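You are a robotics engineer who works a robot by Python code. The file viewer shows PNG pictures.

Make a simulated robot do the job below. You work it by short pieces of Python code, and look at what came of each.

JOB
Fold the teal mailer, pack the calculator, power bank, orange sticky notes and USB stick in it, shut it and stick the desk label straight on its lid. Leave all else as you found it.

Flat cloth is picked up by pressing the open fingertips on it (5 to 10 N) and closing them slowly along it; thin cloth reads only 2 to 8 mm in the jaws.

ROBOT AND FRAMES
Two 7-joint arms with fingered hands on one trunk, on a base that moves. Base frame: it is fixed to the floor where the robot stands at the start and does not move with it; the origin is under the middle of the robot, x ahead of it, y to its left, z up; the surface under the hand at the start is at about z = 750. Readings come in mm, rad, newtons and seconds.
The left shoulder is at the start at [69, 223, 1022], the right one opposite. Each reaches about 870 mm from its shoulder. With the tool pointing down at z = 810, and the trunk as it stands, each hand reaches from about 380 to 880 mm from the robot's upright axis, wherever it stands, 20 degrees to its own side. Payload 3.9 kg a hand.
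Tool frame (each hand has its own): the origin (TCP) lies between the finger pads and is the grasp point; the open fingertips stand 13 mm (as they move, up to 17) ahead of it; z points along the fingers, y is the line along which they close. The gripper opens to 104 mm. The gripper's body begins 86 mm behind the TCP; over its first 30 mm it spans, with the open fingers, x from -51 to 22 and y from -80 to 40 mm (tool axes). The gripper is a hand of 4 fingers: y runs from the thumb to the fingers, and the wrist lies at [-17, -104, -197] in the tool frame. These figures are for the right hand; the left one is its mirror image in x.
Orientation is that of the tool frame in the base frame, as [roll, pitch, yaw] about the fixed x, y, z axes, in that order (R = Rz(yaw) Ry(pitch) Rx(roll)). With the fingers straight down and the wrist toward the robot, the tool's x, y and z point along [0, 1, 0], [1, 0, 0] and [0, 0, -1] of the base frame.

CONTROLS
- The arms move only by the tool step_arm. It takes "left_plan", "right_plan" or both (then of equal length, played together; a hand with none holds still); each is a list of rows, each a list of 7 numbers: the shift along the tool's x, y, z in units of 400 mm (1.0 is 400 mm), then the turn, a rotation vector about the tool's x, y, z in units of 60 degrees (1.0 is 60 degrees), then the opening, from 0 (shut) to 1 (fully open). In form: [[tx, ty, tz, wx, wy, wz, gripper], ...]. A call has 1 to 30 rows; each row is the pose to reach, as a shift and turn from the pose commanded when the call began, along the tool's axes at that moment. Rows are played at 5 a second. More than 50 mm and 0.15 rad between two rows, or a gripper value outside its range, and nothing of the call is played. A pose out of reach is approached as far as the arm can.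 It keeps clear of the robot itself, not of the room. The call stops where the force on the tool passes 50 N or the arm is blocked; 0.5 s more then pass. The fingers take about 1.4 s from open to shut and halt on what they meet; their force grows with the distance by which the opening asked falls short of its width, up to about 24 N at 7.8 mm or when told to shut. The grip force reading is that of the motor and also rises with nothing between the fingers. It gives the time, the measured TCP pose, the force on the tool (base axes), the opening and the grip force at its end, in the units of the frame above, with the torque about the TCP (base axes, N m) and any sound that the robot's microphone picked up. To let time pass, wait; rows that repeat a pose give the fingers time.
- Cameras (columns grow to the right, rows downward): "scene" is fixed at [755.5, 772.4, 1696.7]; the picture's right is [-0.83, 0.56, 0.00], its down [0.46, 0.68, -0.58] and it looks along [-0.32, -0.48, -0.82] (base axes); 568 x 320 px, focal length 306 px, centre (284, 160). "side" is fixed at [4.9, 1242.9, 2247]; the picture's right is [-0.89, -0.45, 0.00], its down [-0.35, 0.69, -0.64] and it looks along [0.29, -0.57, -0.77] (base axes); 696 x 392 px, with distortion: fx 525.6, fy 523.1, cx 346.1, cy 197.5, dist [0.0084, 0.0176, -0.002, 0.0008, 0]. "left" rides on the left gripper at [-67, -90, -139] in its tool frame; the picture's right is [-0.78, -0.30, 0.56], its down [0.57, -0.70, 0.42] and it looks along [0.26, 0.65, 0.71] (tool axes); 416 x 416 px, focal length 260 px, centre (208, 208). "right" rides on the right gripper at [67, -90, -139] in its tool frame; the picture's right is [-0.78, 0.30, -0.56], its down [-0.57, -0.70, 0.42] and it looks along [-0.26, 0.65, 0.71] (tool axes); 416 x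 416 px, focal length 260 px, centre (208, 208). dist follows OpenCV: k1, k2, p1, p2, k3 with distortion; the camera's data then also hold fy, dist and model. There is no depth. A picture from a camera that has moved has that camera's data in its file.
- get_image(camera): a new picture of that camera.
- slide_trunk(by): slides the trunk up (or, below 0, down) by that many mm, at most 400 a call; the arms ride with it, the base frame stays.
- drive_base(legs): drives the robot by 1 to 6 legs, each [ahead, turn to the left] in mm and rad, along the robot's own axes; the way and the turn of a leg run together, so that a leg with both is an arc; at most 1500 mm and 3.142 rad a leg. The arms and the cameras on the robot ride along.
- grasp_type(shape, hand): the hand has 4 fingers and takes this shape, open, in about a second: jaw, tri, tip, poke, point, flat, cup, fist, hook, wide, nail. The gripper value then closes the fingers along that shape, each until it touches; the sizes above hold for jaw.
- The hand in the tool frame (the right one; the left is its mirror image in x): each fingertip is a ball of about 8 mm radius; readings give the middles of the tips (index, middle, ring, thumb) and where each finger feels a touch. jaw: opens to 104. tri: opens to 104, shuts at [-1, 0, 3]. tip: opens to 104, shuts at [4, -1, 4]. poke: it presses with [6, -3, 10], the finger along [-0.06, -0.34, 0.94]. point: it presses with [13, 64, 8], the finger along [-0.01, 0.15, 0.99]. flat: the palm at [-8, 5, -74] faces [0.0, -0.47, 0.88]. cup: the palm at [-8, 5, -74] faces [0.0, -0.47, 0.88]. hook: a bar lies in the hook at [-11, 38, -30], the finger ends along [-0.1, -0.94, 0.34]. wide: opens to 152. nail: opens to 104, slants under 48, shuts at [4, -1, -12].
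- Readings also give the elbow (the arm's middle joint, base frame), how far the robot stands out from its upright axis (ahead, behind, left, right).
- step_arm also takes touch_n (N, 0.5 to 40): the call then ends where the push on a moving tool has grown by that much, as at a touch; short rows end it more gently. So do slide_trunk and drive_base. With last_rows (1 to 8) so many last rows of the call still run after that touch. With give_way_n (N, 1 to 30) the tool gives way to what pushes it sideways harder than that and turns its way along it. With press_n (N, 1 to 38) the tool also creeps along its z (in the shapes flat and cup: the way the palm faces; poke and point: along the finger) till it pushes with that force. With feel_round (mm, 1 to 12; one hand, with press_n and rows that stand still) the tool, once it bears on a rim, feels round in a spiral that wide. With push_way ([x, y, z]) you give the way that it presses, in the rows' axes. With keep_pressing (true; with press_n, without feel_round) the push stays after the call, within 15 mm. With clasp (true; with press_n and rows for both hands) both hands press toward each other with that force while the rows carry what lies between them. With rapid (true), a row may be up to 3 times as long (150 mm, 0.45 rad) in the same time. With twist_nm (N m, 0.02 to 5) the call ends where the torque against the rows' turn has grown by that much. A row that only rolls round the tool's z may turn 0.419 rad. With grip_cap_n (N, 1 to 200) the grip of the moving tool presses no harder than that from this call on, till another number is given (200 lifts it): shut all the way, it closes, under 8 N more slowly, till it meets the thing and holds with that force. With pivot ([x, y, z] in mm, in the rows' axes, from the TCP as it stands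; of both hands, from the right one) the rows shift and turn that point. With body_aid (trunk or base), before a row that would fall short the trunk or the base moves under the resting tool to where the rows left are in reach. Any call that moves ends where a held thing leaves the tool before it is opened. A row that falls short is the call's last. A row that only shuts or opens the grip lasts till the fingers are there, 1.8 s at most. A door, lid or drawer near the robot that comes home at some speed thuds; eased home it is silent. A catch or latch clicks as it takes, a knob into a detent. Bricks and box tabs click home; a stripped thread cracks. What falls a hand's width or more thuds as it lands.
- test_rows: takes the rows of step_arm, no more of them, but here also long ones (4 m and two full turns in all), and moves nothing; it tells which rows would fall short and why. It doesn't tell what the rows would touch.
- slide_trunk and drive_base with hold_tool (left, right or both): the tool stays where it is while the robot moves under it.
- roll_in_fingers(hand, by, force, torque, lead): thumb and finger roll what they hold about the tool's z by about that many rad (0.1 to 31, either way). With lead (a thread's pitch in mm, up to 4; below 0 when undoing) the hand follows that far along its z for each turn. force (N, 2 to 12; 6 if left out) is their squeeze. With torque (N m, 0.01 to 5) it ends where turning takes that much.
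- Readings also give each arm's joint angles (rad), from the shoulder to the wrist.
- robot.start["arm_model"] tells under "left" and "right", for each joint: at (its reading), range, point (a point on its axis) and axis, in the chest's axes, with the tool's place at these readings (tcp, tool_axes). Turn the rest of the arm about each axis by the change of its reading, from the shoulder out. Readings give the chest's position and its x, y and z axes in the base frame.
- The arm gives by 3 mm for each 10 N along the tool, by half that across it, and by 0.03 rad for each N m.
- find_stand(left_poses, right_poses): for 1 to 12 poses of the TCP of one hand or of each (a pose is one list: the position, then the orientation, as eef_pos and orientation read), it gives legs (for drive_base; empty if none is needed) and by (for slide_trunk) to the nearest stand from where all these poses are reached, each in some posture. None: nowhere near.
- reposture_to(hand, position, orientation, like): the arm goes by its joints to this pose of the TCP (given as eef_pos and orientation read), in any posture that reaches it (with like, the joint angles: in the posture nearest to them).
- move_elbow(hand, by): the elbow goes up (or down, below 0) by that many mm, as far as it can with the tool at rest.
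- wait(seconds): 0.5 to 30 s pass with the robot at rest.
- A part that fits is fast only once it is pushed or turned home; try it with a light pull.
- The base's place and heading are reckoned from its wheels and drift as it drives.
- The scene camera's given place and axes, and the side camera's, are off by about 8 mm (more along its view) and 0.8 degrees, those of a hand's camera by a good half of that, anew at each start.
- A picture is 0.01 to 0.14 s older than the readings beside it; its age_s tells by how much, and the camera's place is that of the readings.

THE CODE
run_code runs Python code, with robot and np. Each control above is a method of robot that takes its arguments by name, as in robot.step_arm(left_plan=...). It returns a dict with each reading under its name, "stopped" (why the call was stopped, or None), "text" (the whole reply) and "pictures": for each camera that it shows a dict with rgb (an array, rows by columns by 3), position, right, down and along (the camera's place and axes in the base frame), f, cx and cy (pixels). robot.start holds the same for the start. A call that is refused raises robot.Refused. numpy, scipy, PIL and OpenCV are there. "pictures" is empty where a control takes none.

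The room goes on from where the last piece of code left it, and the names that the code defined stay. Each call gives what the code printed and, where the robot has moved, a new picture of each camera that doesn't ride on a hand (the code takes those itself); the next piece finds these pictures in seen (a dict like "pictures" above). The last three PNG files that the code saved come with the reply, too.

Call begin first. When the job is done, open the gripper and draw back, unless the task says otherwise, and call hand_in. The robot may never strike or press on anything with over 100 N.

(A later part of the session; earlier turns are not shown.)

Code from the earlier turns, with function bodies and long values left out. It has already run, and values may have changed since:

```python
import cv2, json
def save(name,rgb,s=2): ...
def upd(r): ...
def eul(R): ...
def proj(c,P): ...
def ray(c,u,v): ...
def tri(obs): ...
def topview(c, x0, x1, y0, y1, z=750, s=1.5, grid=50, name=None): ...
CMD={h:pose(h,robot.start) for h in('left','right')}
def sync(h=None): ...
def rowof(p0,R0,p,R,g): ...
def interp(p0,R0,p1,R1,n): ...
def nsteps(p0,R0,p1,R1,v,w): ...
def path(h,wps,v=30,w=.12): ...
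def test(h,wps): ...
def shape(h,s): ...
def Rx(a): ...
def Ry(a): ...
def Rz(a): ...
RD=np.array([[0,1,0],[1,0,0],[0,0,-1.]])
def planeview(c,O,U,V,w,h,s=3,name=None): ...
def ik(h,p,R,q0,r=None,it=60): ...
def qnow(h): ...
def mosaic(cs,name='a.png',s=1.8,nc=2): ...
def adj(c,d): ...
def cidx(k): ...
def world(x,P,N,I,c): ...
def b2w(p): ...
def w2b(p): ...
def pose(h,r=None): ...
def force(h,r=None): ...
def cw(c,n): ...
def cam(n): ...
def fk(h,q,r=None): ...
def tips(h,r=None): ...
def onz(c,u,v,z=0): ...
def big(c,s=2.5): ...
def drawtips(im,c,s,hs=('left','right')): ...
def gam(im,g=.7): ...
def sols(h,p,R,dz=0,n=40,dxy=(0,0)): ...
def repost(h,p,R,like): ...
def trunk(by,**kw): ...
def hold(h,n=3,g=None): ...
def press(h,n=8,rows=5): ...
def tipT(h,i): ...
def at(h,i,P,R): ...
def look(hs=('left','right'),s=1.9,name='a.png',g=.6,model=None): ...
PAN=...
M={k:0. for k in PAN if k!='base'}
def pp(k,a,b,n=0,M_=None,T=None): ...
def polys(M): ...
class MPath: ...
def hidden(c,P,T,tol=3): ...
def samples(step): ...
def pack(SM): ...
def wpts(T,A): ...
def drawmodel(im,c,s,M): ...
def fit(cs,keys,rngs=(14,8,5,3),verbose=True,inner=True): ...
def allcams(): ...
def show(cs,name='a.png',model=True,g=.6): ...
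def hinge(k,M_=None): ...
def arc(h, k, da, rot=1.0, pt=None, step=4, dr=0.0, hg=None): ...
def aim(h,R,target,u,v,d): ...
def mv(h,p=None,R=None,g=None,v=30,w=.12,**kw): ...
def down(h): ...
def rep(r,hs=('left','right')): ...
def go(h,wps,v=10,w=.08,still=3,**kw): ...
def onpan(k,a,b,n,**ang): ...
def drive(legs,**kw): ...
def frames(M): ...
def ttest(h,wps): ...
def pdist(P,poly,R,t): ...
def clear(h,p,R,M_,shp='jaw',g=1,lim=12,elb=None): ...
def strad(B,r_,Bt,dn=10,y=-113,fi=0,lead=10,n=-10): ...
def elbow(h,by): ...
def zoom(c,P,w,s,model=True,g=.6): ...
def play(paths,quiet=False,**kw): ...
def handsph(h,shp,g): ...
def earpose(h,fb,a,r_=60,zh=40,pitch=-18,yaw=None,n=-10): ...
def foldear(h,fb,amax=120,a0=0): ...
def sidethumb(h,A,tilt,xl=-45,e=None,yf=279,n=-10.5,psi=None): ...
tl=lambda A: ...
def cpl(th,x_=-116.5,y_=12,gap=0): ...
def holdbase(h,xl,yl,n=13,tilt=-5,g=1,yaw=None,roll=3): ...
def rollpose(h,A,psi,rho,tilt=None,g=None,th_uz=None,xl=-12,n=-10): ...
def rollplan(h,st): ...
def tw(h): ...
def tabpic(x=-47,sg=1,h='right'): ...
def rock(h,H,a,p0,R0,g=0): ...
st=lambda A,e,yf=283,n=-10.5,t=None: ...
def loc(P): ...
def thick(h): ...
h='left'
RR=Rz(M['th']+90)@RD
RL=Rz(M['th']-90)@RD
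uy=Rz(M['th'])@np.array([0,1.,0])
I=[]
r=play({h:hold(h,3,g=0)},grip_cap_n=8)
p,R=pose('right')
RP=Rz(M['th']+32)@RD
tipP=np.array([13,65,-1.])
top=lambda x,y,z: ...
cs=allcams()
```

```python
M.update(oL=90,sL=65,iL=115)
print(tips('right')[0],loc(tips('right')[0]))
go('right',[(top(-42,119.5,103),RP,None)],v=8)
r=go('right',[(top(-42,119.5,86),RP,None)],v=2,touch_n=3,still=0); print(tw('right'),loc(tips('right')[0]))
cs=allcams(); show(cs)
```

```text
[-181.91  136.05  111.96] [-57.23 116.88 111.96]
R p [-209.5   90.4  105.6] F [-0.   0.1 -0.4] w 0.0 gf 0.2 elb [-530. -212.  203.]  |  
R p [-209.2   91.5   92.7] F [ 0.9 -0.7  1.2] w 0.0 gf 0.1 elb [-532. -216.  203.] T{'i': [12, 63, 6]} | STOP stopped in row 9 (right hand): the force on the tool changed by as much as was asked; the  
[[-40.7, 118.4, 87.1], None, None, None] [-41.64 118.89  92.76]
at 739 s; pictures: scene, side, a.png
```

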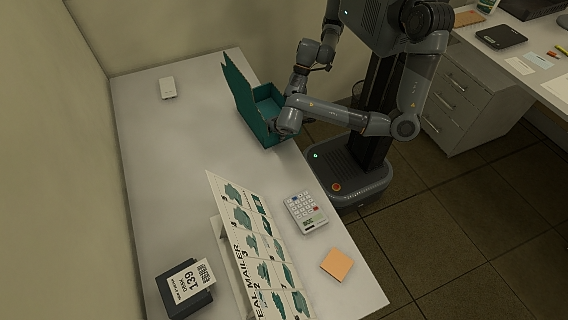

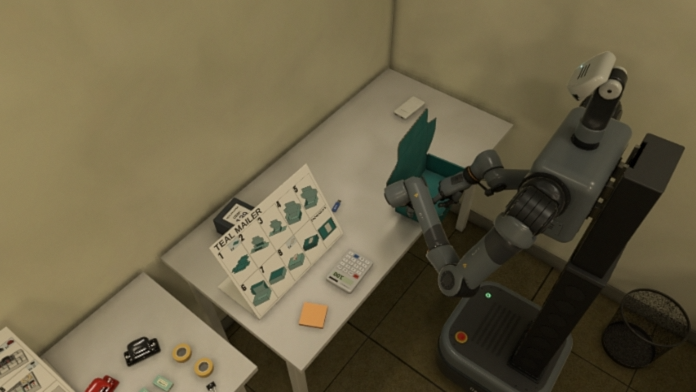

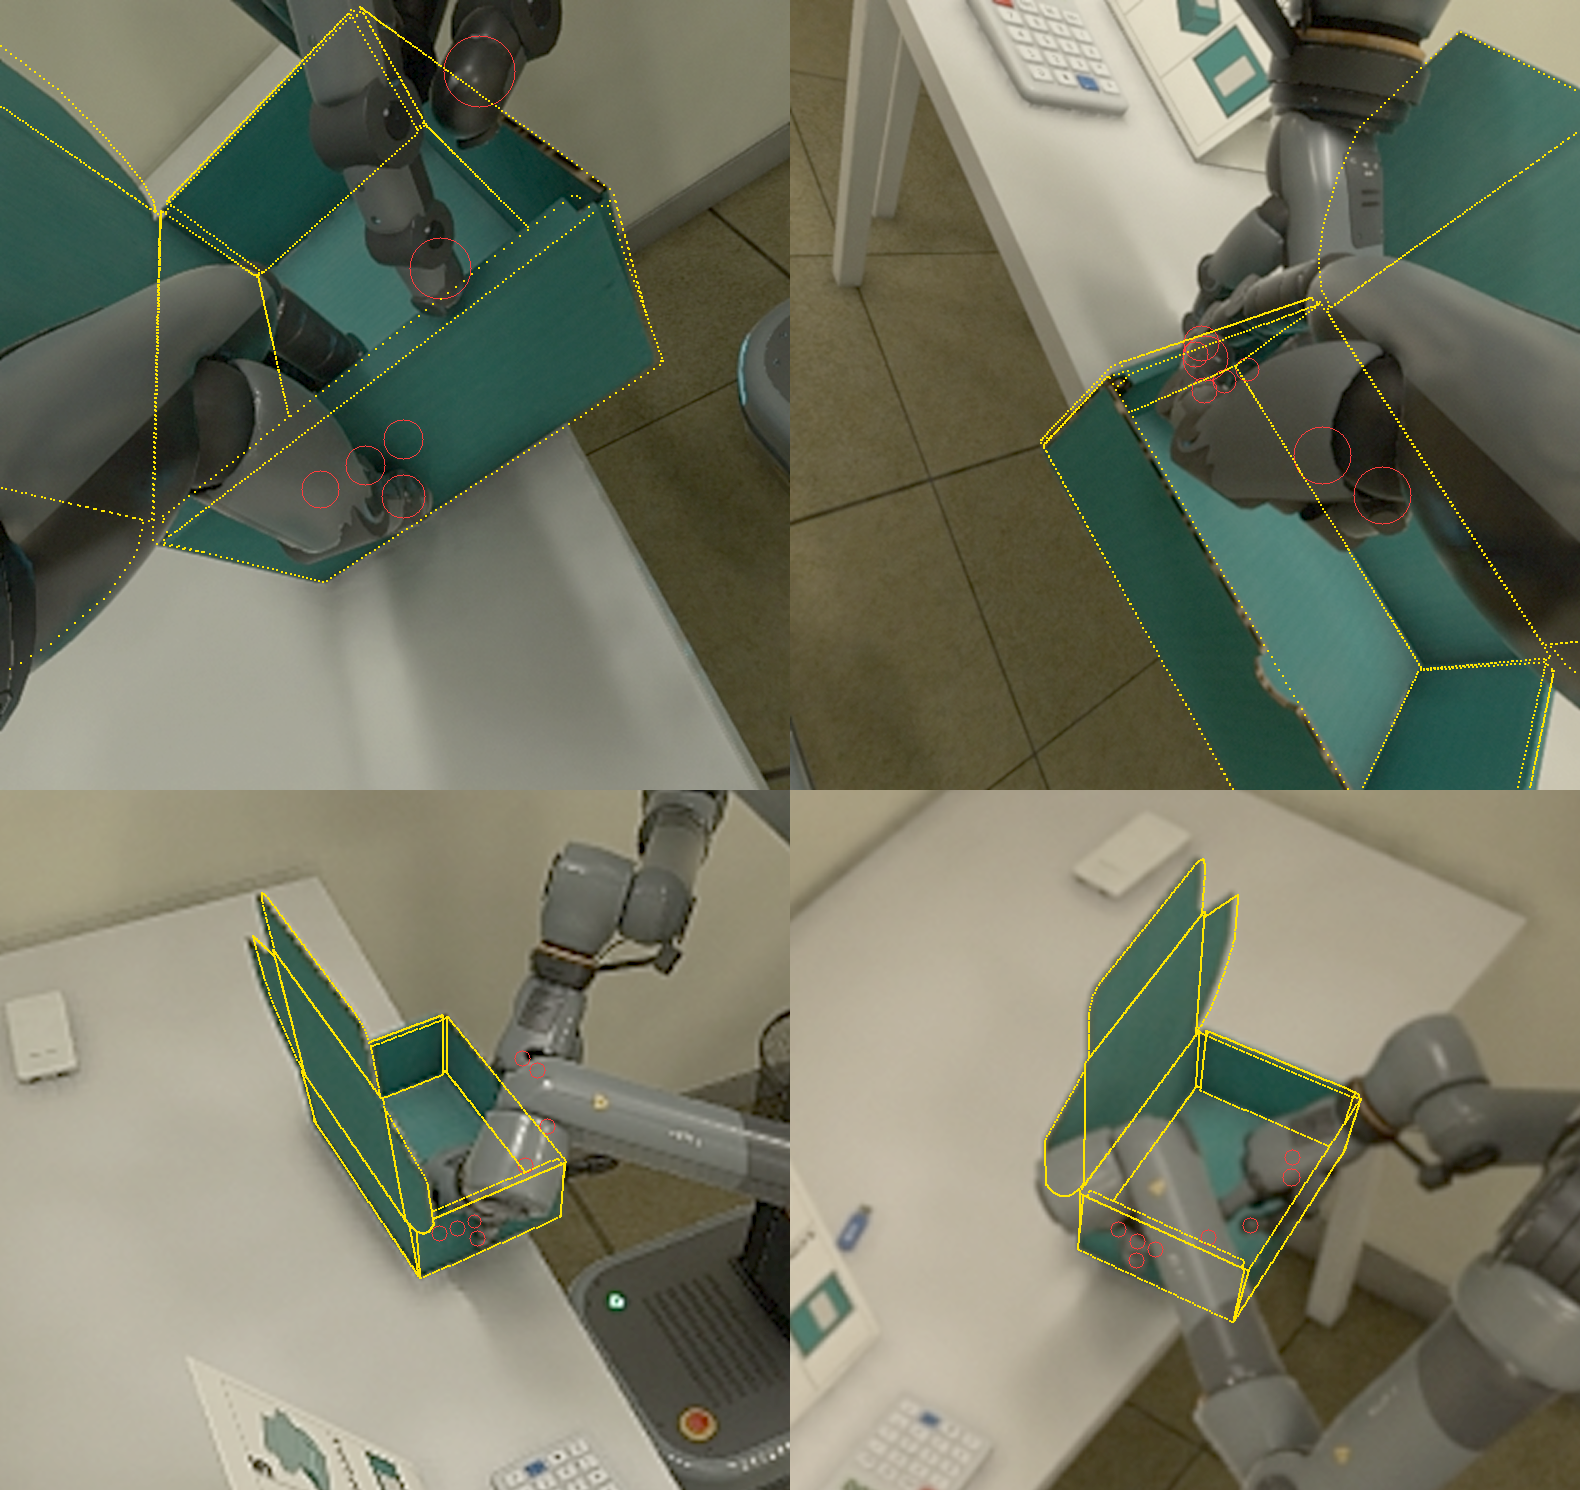

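```python
for n in (10,16,22):
    r=play({'right':hold('right',8)},press_n=n,push_way=down('right'),keep_pressing=True); print(n,tw('right'),thick('left'),force('left'))
    if 'heard' in r: break
cs=allcams(); show(cs)
```

```text
R p [-209.    91.3   88.6] F [-1.2 -0.2  7.5] w 0.0 gf 0.1 elb [-535. -217.  204.] T{'i': [11, 65, 4]} |  
10 [[-39.1, 118.4, 86.3], None, None, None] (np.float64(8.2), 123.7) [ 1.29 -0.39 -0.3 ]
R p [-209.5   92.8   86.6] F [-2.  -0.6 14. ] w 0.0 gf 0.1 elb [-539. -218.  205.] T{'i': [11, 64, 5]} |  
16 [[-40.1, 119.6, 84.9], None, None, None] (np.float64(10.1), 125.7) [2.23 0.59 0.1 ]
R p [-208.6   90.9   85.1] F [-3.3 -1.5 19.9] w 95.8 gf 0.0 elb [-541. -221.  204.] T{'i': [10, 68, 4]} |  {'heard': 'click, click'}
22 [[-35.3, 118.7, 85.3], None, None, None] (np.float64(9.0), 124.9) [3.83 0.16 0.  ]
at 745 s; pictures: scene, side, a.png
```

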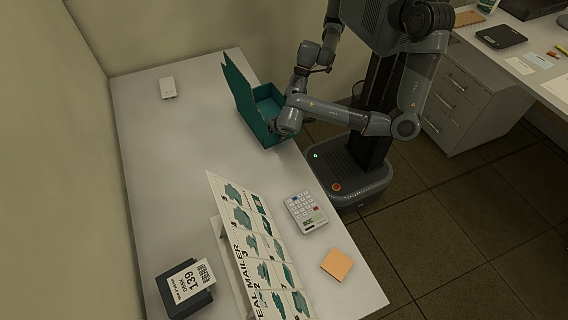

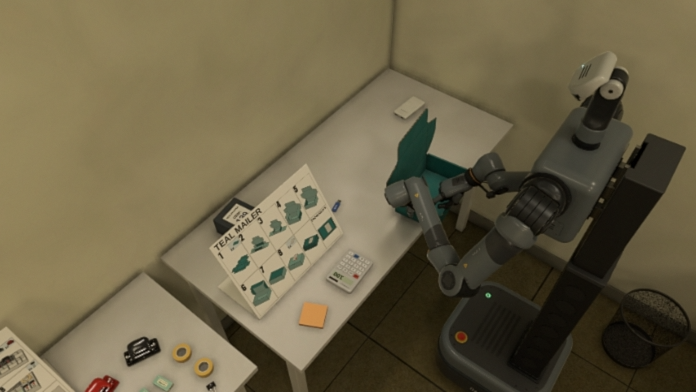

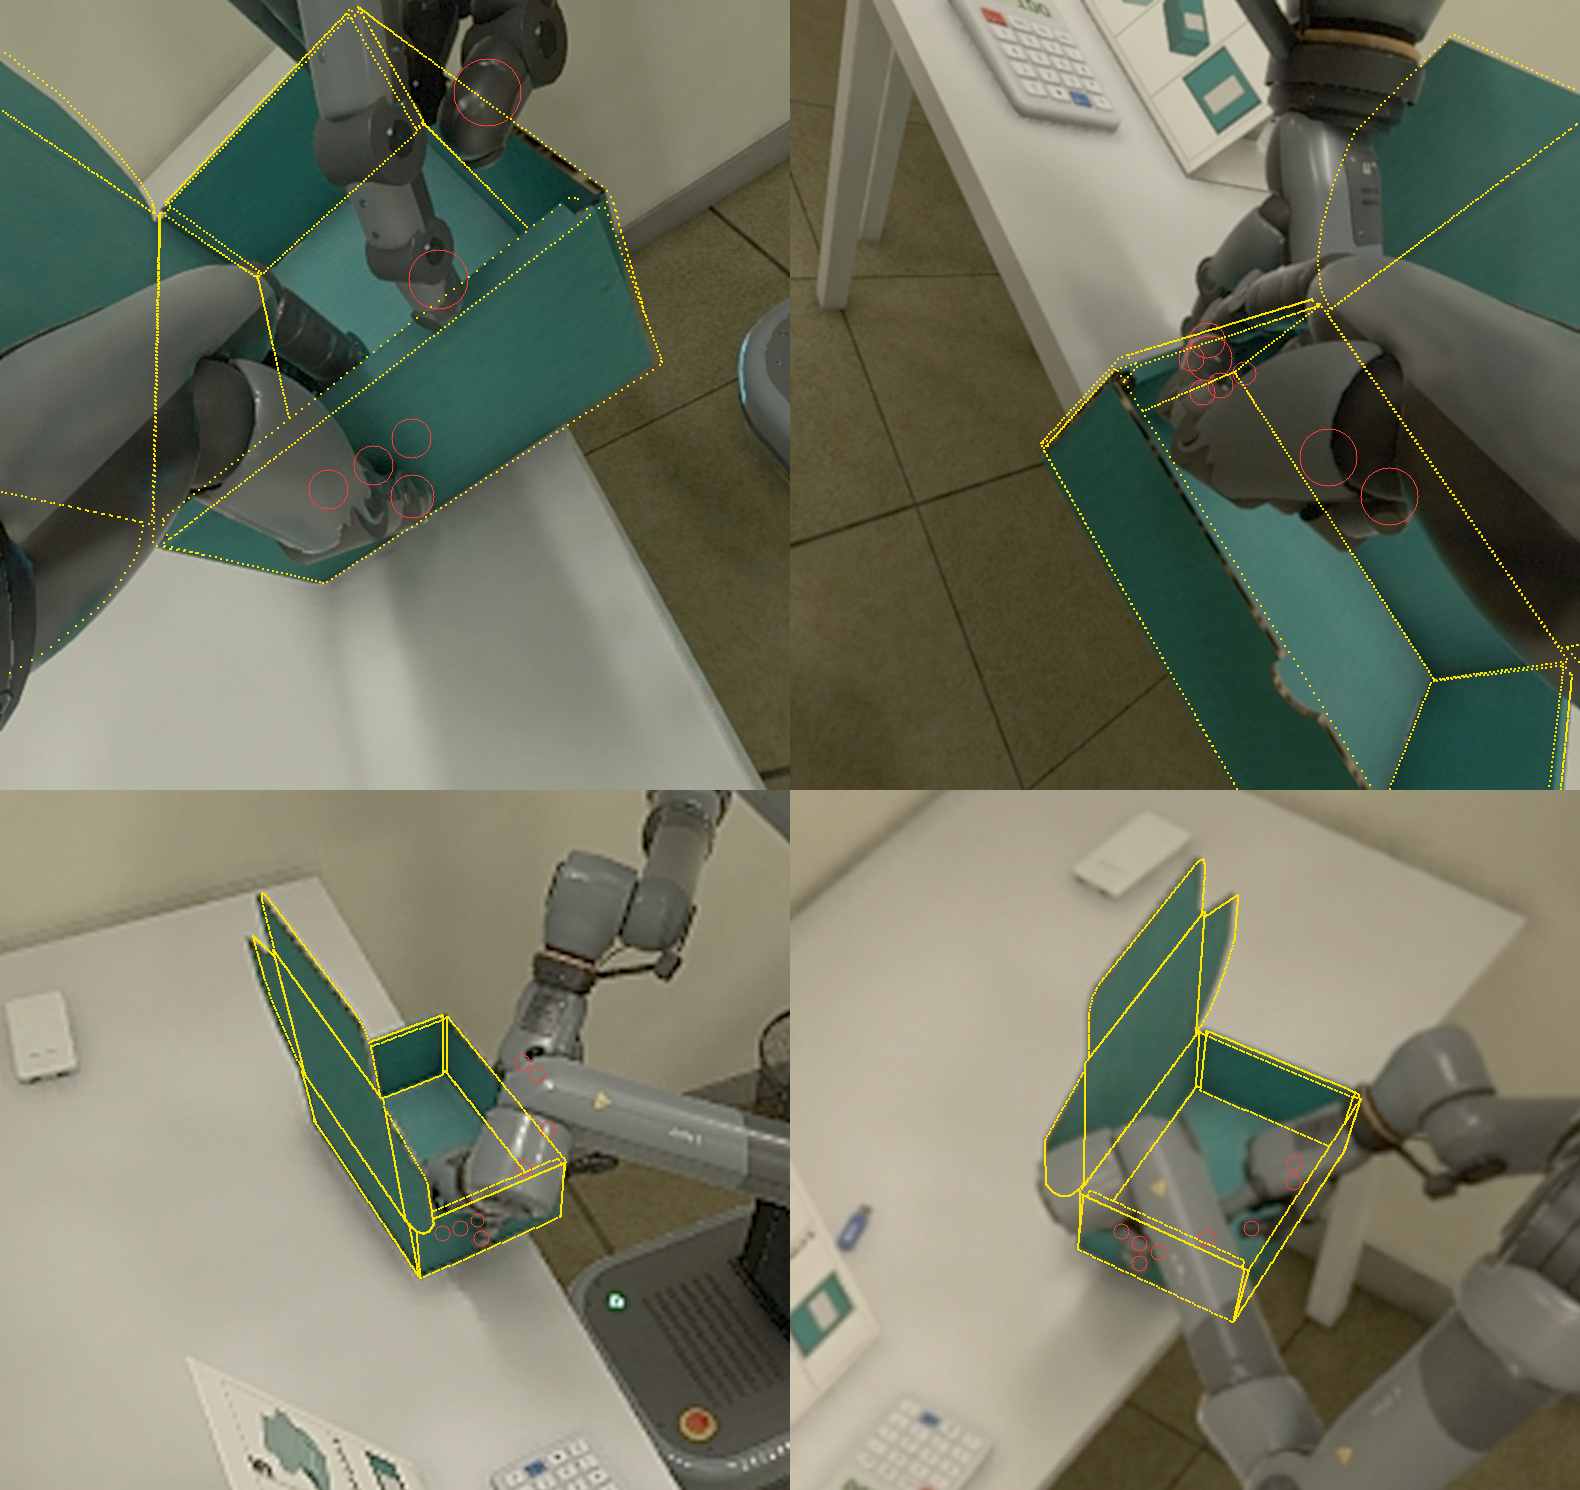

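```python
r=play({'left':hold('left',4,g=.2)},grip_cap_n=200); print(tw('right'),tw('left'),force('right'))
r=play({'left':hold('left',6,g=0)}); print(tw('right'),thick('left'))
r=play({'left':hold('left',4,g=.2)}); print(tw('right'),tw('left'),force('right'))
p,R=pose('right');sync('right')
mv('right',p+[0,0,25],v=6);sync('right')
r=play({'left':hold('left',3,g=.35)}); print(tw('left'))
go('right',[(top(-70,20,140),RP,None)],v=20)
shape('right','jaw')
RR=Rz(M['th']+80)@RD
go('right',[(pp('base',-20,-30,130),RR,.6),(pp('base',-15,-30,50),RR,.6)],v=20)
M.update(sL=85,iL=95)
save('b.png',np.hstack([tabpic(-40,1,'right'),tabpic(0,1,'right')]),1)
cs=allcams(); fit(cs,['x','y','th','F','B','lid'],[4,6,3,3,4,4]); show(cs)
```

```text
L p [-110.4  148.7   36.4] F [ 0.4 -0.2 -0.4] w 21.5 gf 0.0 elb [-416.  412.  236.]  |  
[[-36.1, 118.9, 84.4], None, None, None] [] [-1.67 -0.29 22.2 ]
L p [-110.4  148.5   36.1] F [-0.1 -0.8  0.1] w 7.6 gf 23.3 elb [-412.  415.  240.] T{'i': [-9, 7, 3], 'm': [11, 7, 3], 'r': [30, 6, 0], 't': [0, -2, 2]} |  
[[-36.5, 119.2, 84.2], None, None, None] (np.float64(8.4), 124.8)
L p [-111.1  148.8   36.1] F [-0.8 -0.5 -0.5] w 19.3 gf 0.0 elb [-412.  415.  240.]  |  
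[[-35.9, 118.9, 84.8], None, None, None] [] [-2.21 -0.69 22.4 ]
!! right off by [ -0.4  -0.7 -13. ]
R p [-208.2   91.6   96.9] F [ 0.9 -0.3  0.1] w 95.8 gf 0.1 elb [-529. -214.  201.]  |  
!! left off by [ 1.   1.5 -5.1]
L p [-110.4  149.2   34.4] F [-0.   0.  -0.2] w 34.6 gf 0.0 elb [-415.  413.  237.]  |  
[]
R p [-229.1  -12.4  137.9] F [-0.3  0.1  0.3] w 0.0 gf 0.1 elb [-265. -341.  573.]  |  
R p [-127.4   -8.2   51.7] F [ 0.2 -0.5 -0.2] w 64.3 gf 0.1 elb [-242. -325.  492.]  |  
x=-111.8±0.3 y=20.8±0.3 th=7.3±0.1 F=86.9±0.3 B=88.2±0.4 lid=-2.0±0.5 n [61, 90, 131, 102] med 0.7
at 764 s; pictures: scene, side, b.png, a.png
```

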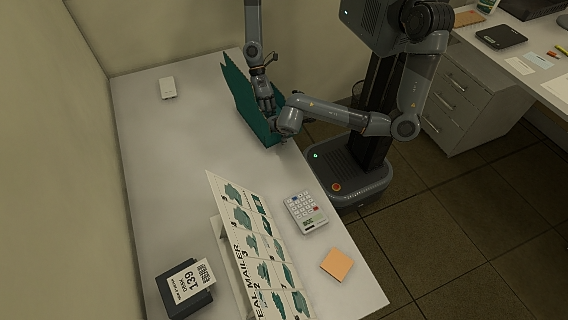

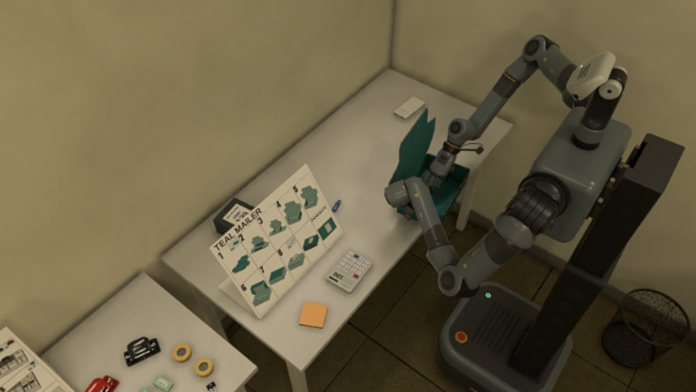

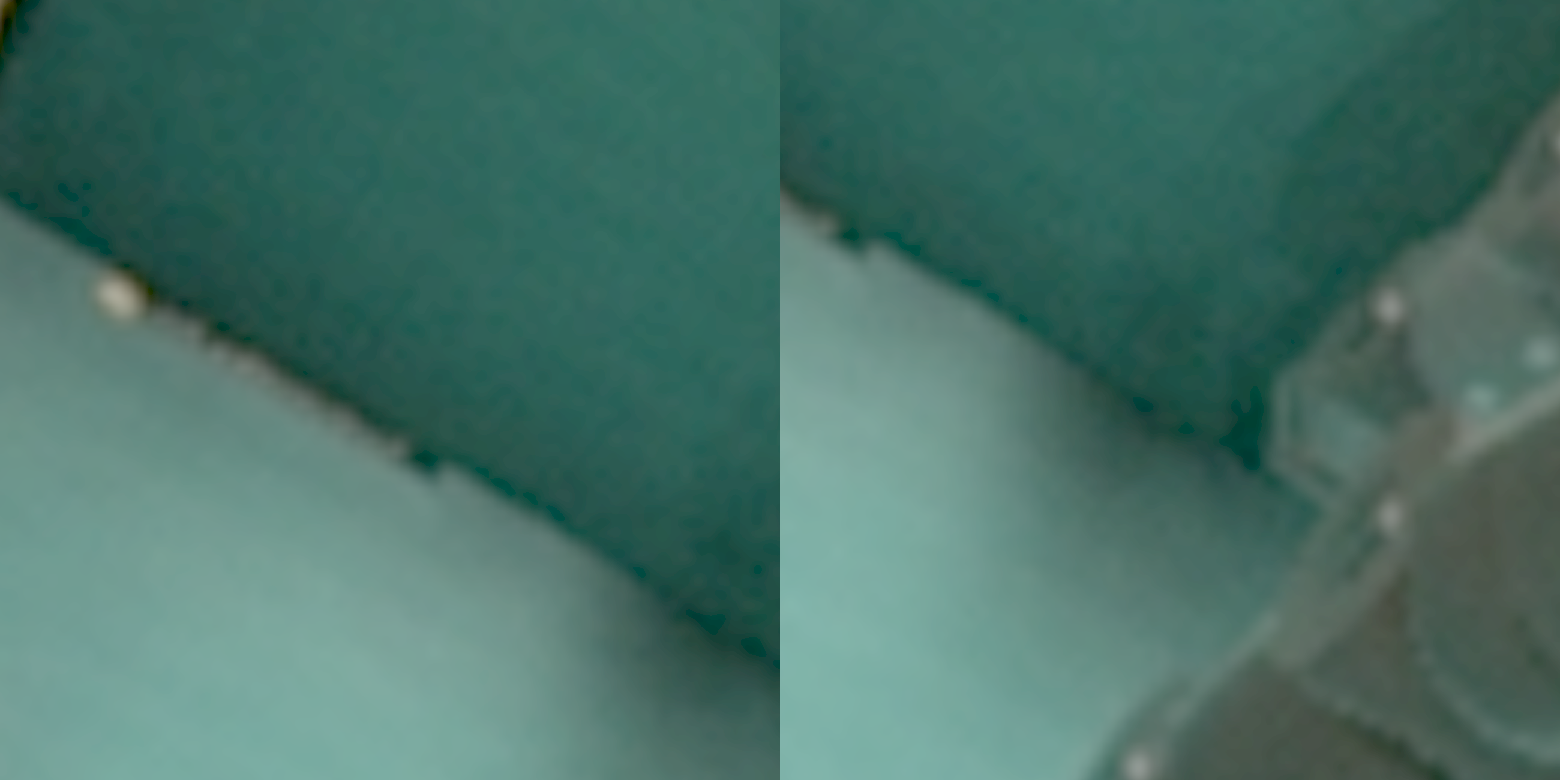

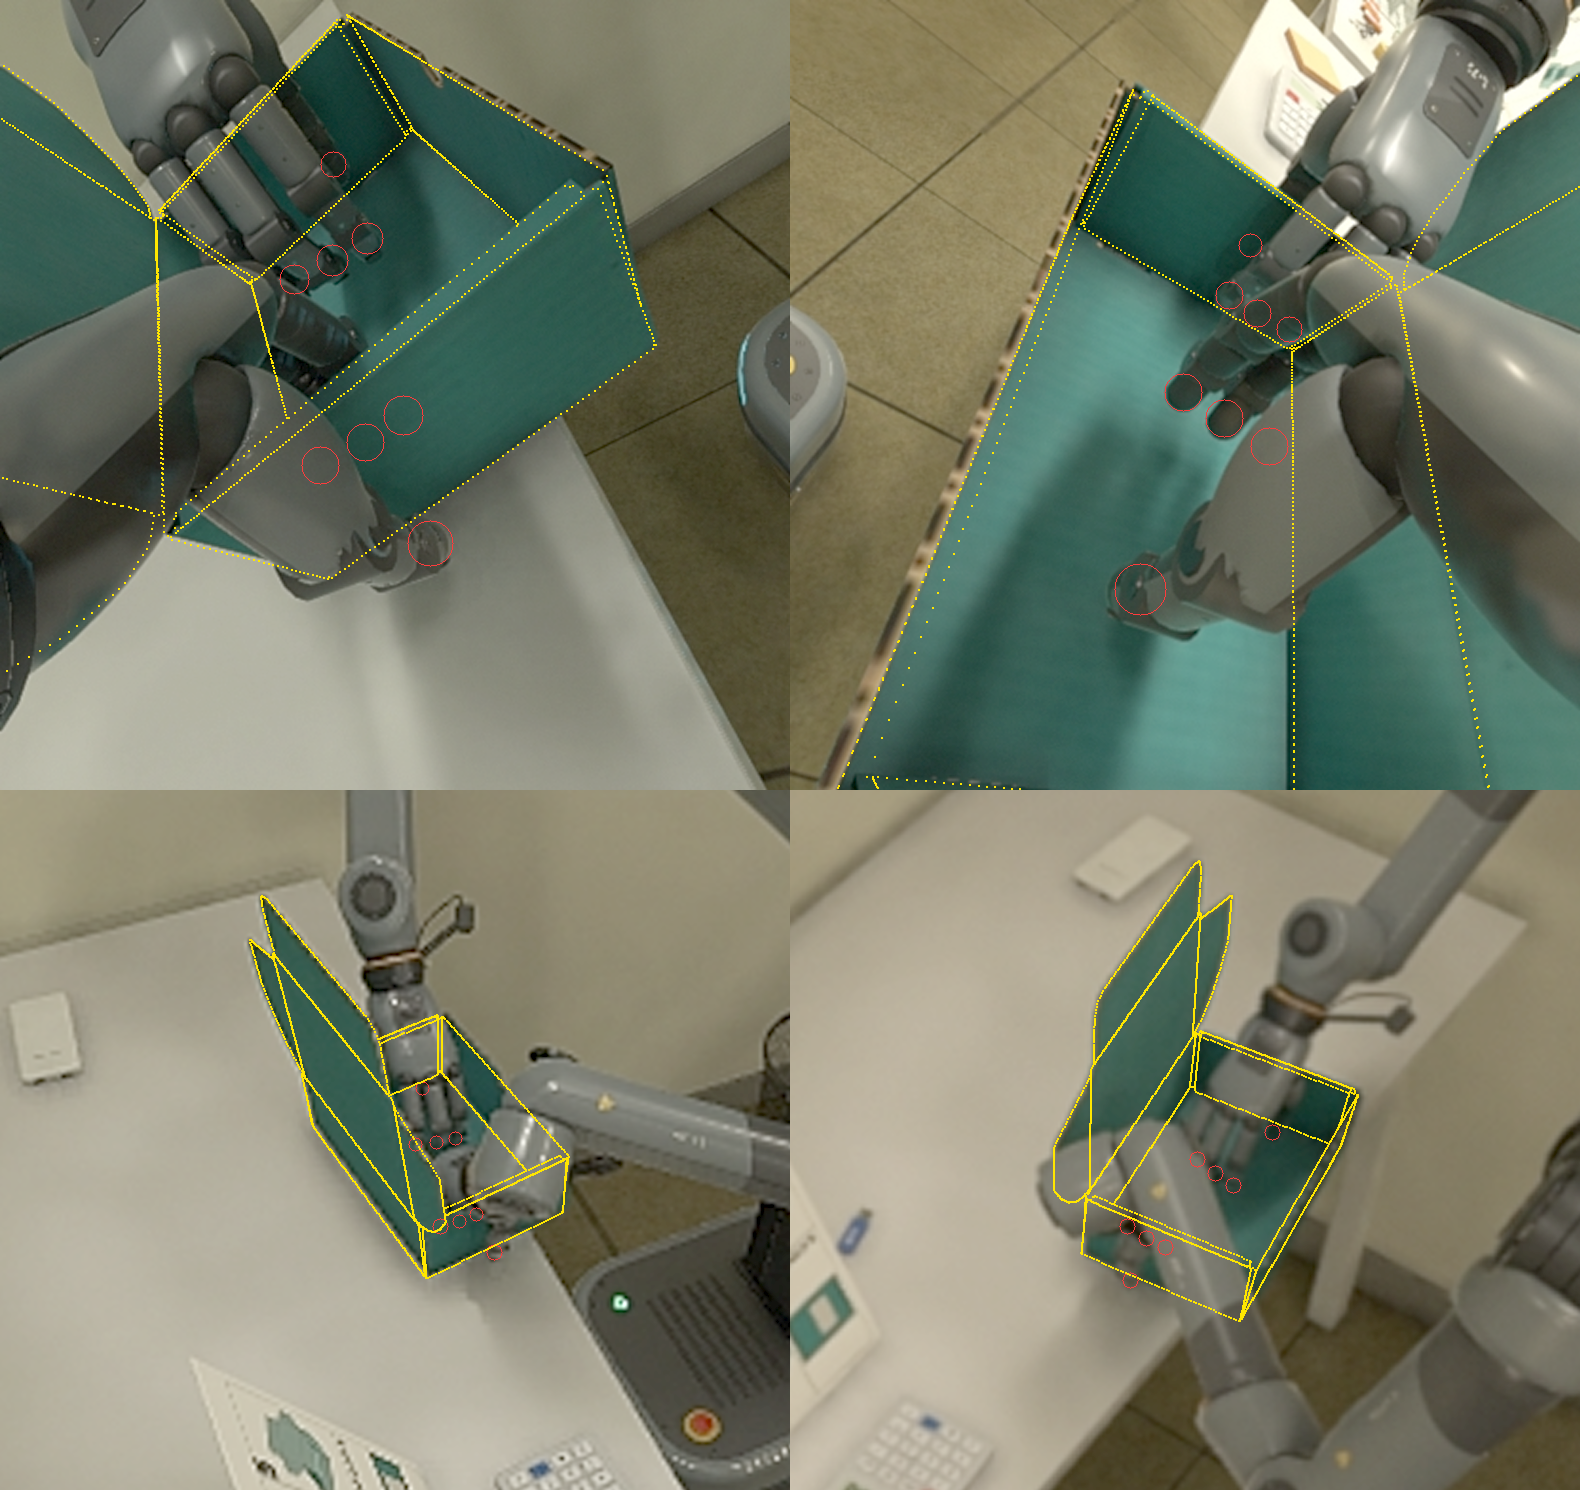

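```python
go('right',[(pp('base',-25,-30,140),RR,.6),(pp('base',-60,-220,190),RR,.6)],v=20)
elbow('right',-200)
h='left';sync(h)
RL=Rz(M['th']-90)@RD
r=go(h,[(pp('base',10,122,38),RL,.3)],v=3,still=2)
r=play({h:hold(h,6,g=0)},grip_cap_n=15); print(tw(h),thick(h)); sync(h)
p,R=CMD[h]; l=loc(p); Rl=Rz(-M['th'])@R
W=[]
for s in np.linspace(0,1,6)[1:]:
    x,y,th=(1-s)*np.array([M['x'],M['y'],M['th']])+s*np.array([-50,-5,0])
    W.append((np.array([x,y,0])+Rz(th)@l,Rz(th)@Rl,0))
r=go(h,W,v=6,still=3)
M.update(x=-50,y=-5,th=0)
r=play({h:hold(h,4,g=.4)},grip_cap_n=200);sync(h);p,R=CMD[h]
go(h,[(p+[0,0,85],R,.4),(p+[-30,30,140],R,.4)],v=15)
cs=allcams(); fit(cs,['x','y','th','F','B','lid'],[6,6,4,3,4,4]); show(cs)
for k in ('dL','tuck','lid'): print(k,PAN[k])
```

```text
R p [-144.2 -205.   189.4] F [-0.2  0.1 -0.2] w 64.3 gf 0.1 elb [-407. -422.  573.]  |  
R p [-144.1 -205.4  189.7] F [ 1.2 -0.1 -0.3] w 64.4 gf 0.0 elb [-460. -421.  376.]  |  
[ 0.01  1.19 -0.13  1.78 -1.35  1.34  1.83]
L p [-117.4  142.6   40.1] F [-0.2  0.   0.4] w 30.7 gf 0.0 elb [-424.  413.  235.]  |  
L p [-117.3  142.8   40.4] F [-0.1 -0.2  0.7] w 1.3 gf 14.8 elb [-425.  416.  234.] T{'i': [-7, 3, 4], 'm': [11, 3, 3], 'r': [31, 2, 0], 't': [0, -7, 3]} |  
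[[2.8, 118.8, 35.9], [20.8, 119.0, 37.6], [40.7, 120.0, 40.3], [10.1, 129.0, 37.3]] (np.float64(9.7), 129.0)
L p [-39.9 117.2  41. ] F [-0.4  0.5  0.4] w 1.0 gf 14.9 elb [-341.  375.  258.] T{'i': [-7, 3, 5], 'm': [11, 3, 4], 'r': [29, 2, 0], 't': [-1, -7, 3]} |  
L p [-39.8 117.   41.2] F [-0.1 -0.1  0. ] w 40.5 gf 0.1 elb [-341.  375.  258.]  |  
L p [-69.4 146.9 180.3] F [-0.1  0.  -0.1] w 40.5 gf 0.0 elb [-348.  416.  273.]  |  
x=-51.5±0.3 y=-3.4±0.1 th=0.9±0.1 F=86.2±0.4 B=85.5±0.3 lid=0.5±0.4 n [106, 103, 210, 204] med 0.31
dL ('lid', (0, 115), (1, 0), [(166, 115), (168, 128), (176, 143), (190, 158), (210, 173), (234, 186.3), (291, 186.3), (315, 115)])
tuck ('lid', (323, 0), (0, -1), [(323, -109.5), (379, -109.5), (392, -104), (397, -92), (397, 92), (392, 104), (379, 109.5), (323, 109.5)])
lid ('B', (163, 0), (0, -1), [(163, -115), (323, -115), (323, 115), (163, 115)])
at 783 s; pictures: scene, side, a.png
```

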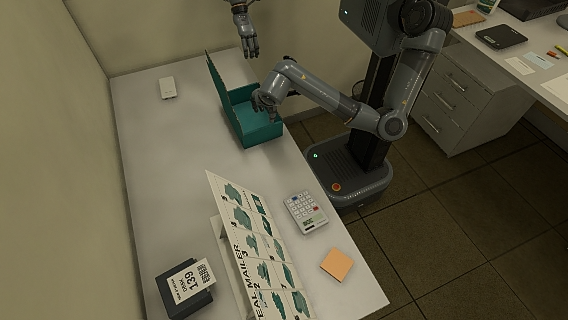

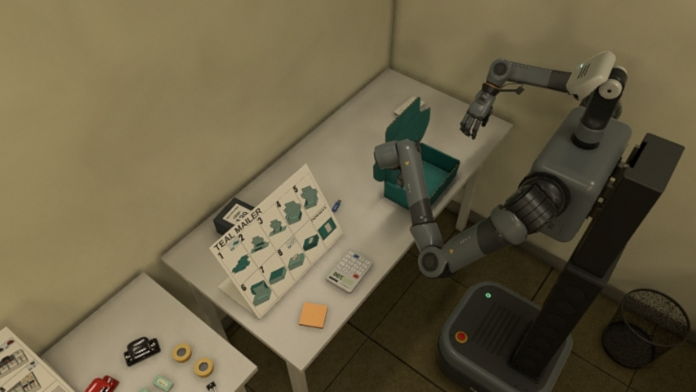

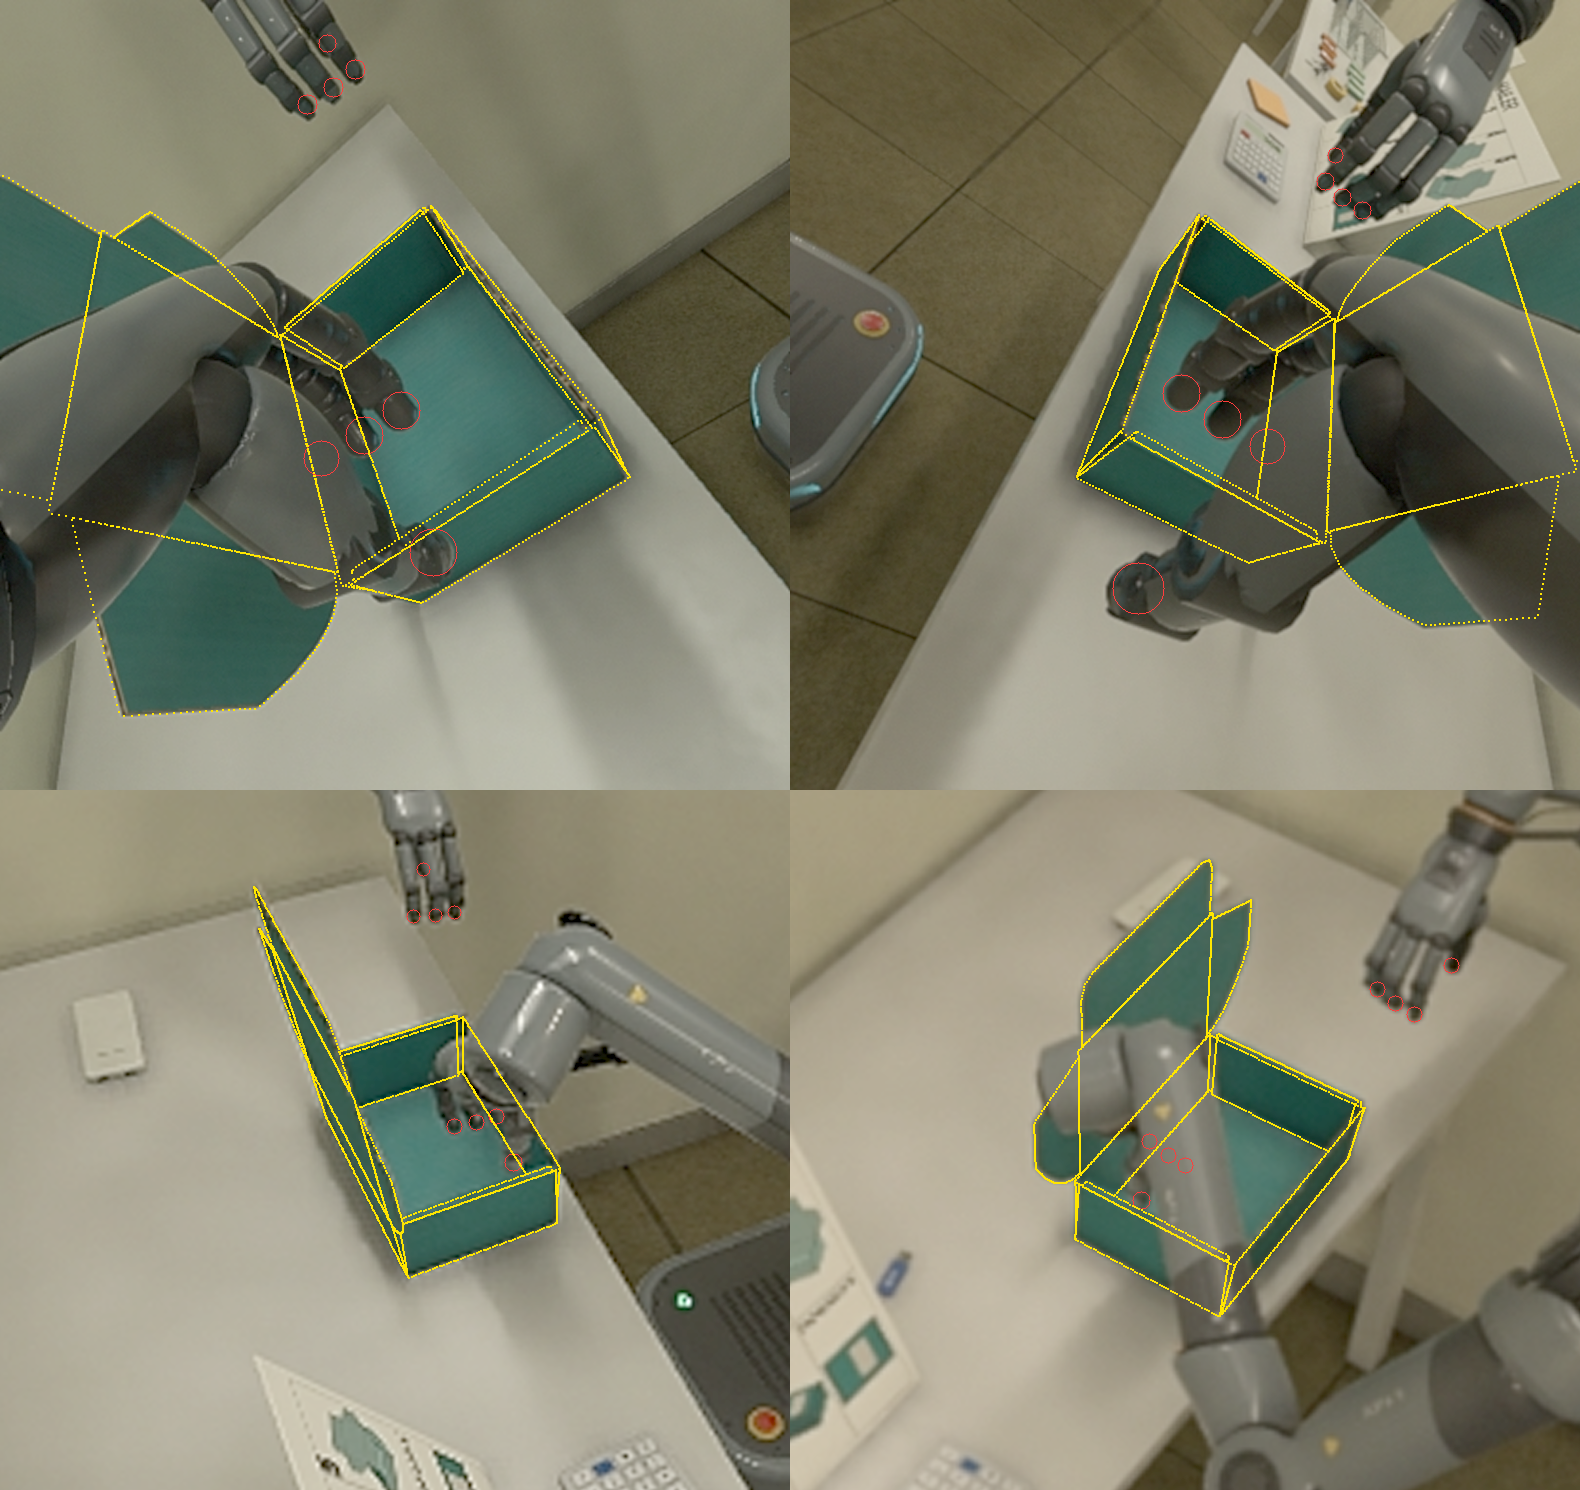

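```python
h='left'
W=[(np.array([-90,300,190.]),Rz(-45)@RD,1),(np.array([-90,470,150.]),RD,1)]
print(ttest(h,[w[:2] for w in W]))
go(h,W,v=25)
c1=cam('left'); 
topview(c1,-180,120,340,740,15,3.5,20,'b.png')
save('c.png',gam(big(c1,3),.7),1)
```

```text
every row is in reach
L p [-90.3 468.9 150.5] F [-0.  -0.1 -0.1] w 96.4 gf 0.2 elb [-529.  448.  243.]  |
at 788 s; pictures: scene, side, b.png, c.png
```

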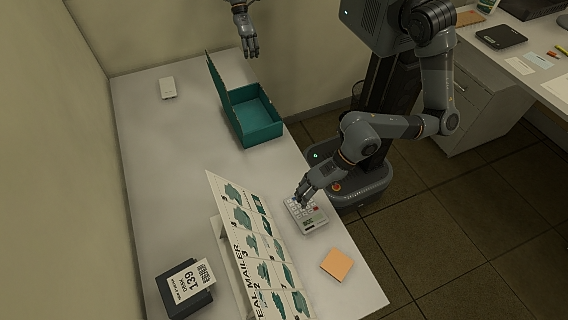

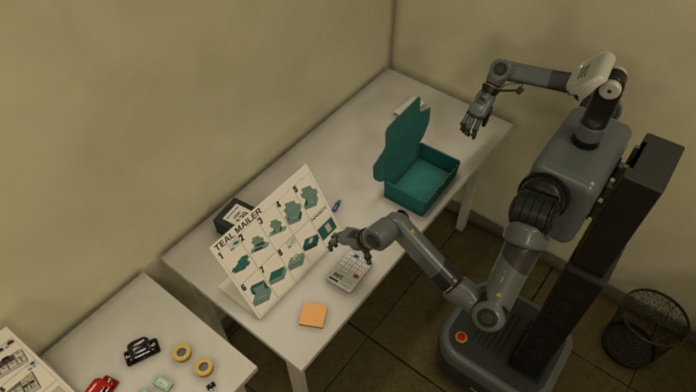

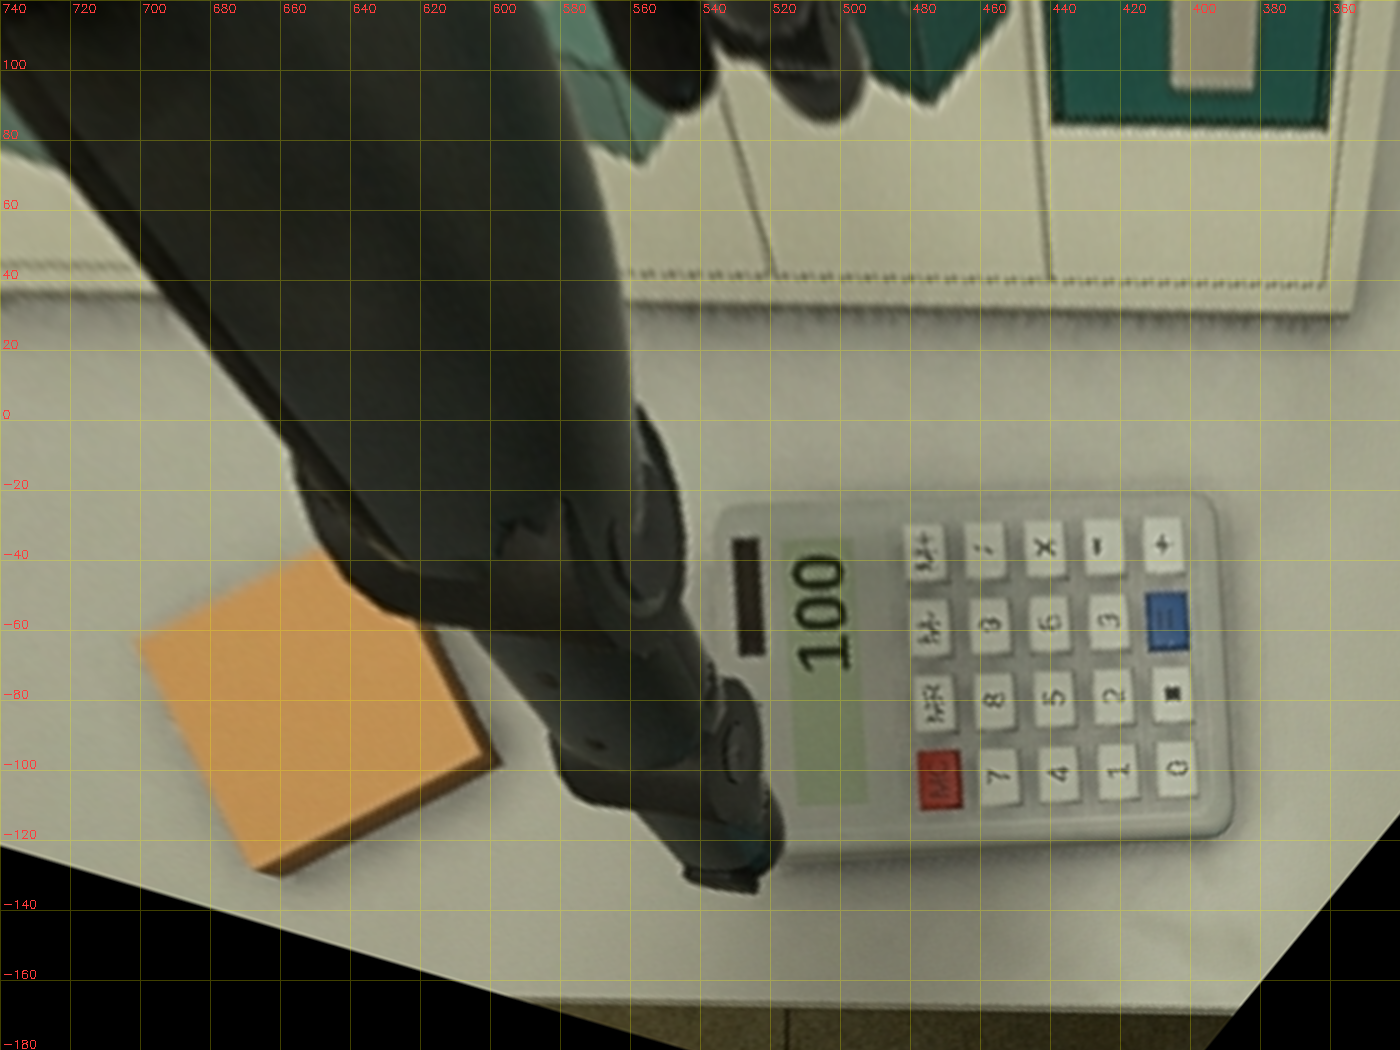

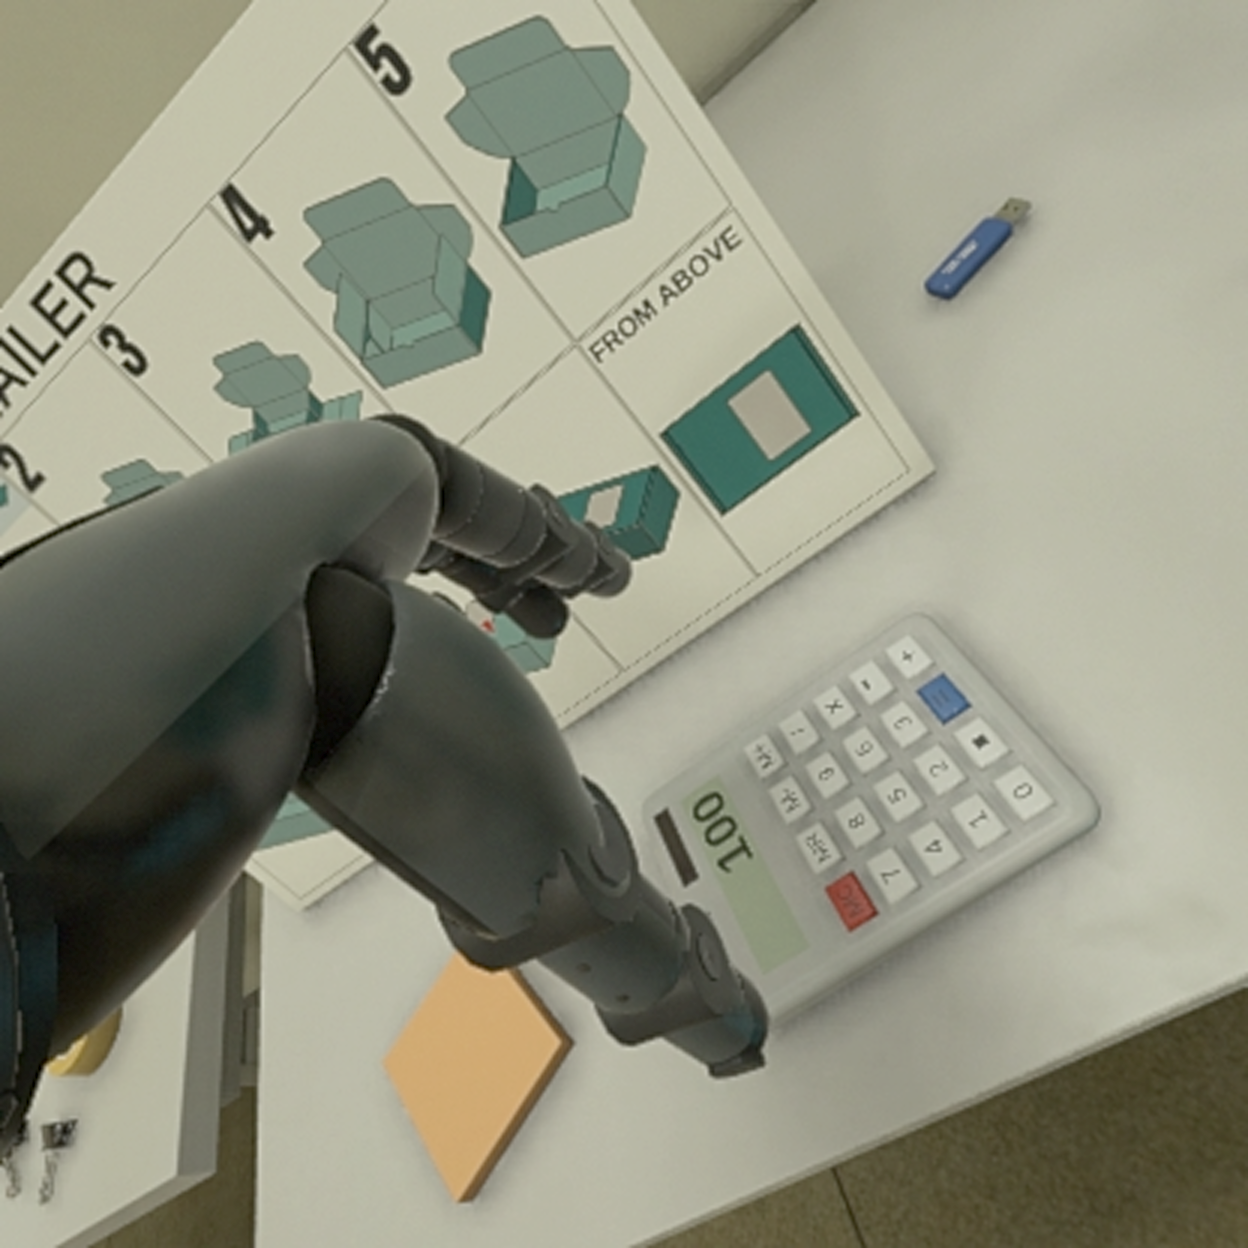

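```python
go(h,[(np.array([-70,600,110.]),RD,1)],v=25)
c2=cam('left')
def hmatch(ca,cb,x0,x1,y0,y1,zs):
    o=[]
    for z in zs:
        a=topview(ca,x0,x1,y0,y1,z,2,0).astype(float).mean(2);b=topview(cb,x0,x1,y0,y1,z,2,0).astype(float).mean(2)
        a-=cv2.GaussianBlur(a,(0,0),8);b-=cv2.GaussianBlur(b,(0,0),8)
        o.append((a*b).sum()/np.sqrt((a*a).sum()*(b*b).sum()))
    i=int(np.argmax(o));return zs[i],round(o[i],2)
print('keys',hmatch(c1,c2,-115,-28,400,485,np.arange(0,40,.5)),'disp',hmatch(c1,c2,-90,-30,490,535,np.arange(0,40,.5)))
topview(c2,-180,60,360,740,15,3.5,20,'b.png')
save('c.png',gam(big(c2,3),.7),1)
```

```text
L p [-69.9 599.5 110.2] F [-0.2  0.2 -0.2] w 96.4 gf 0.0 elb [-499.  483.  267.]  |  
keys (np.float64(14.0), np.float64(0.3)) disp (np.float64(16.0), np.float64(0.88))
at 792 s; pictures: scene, side, b.png, c.png
```

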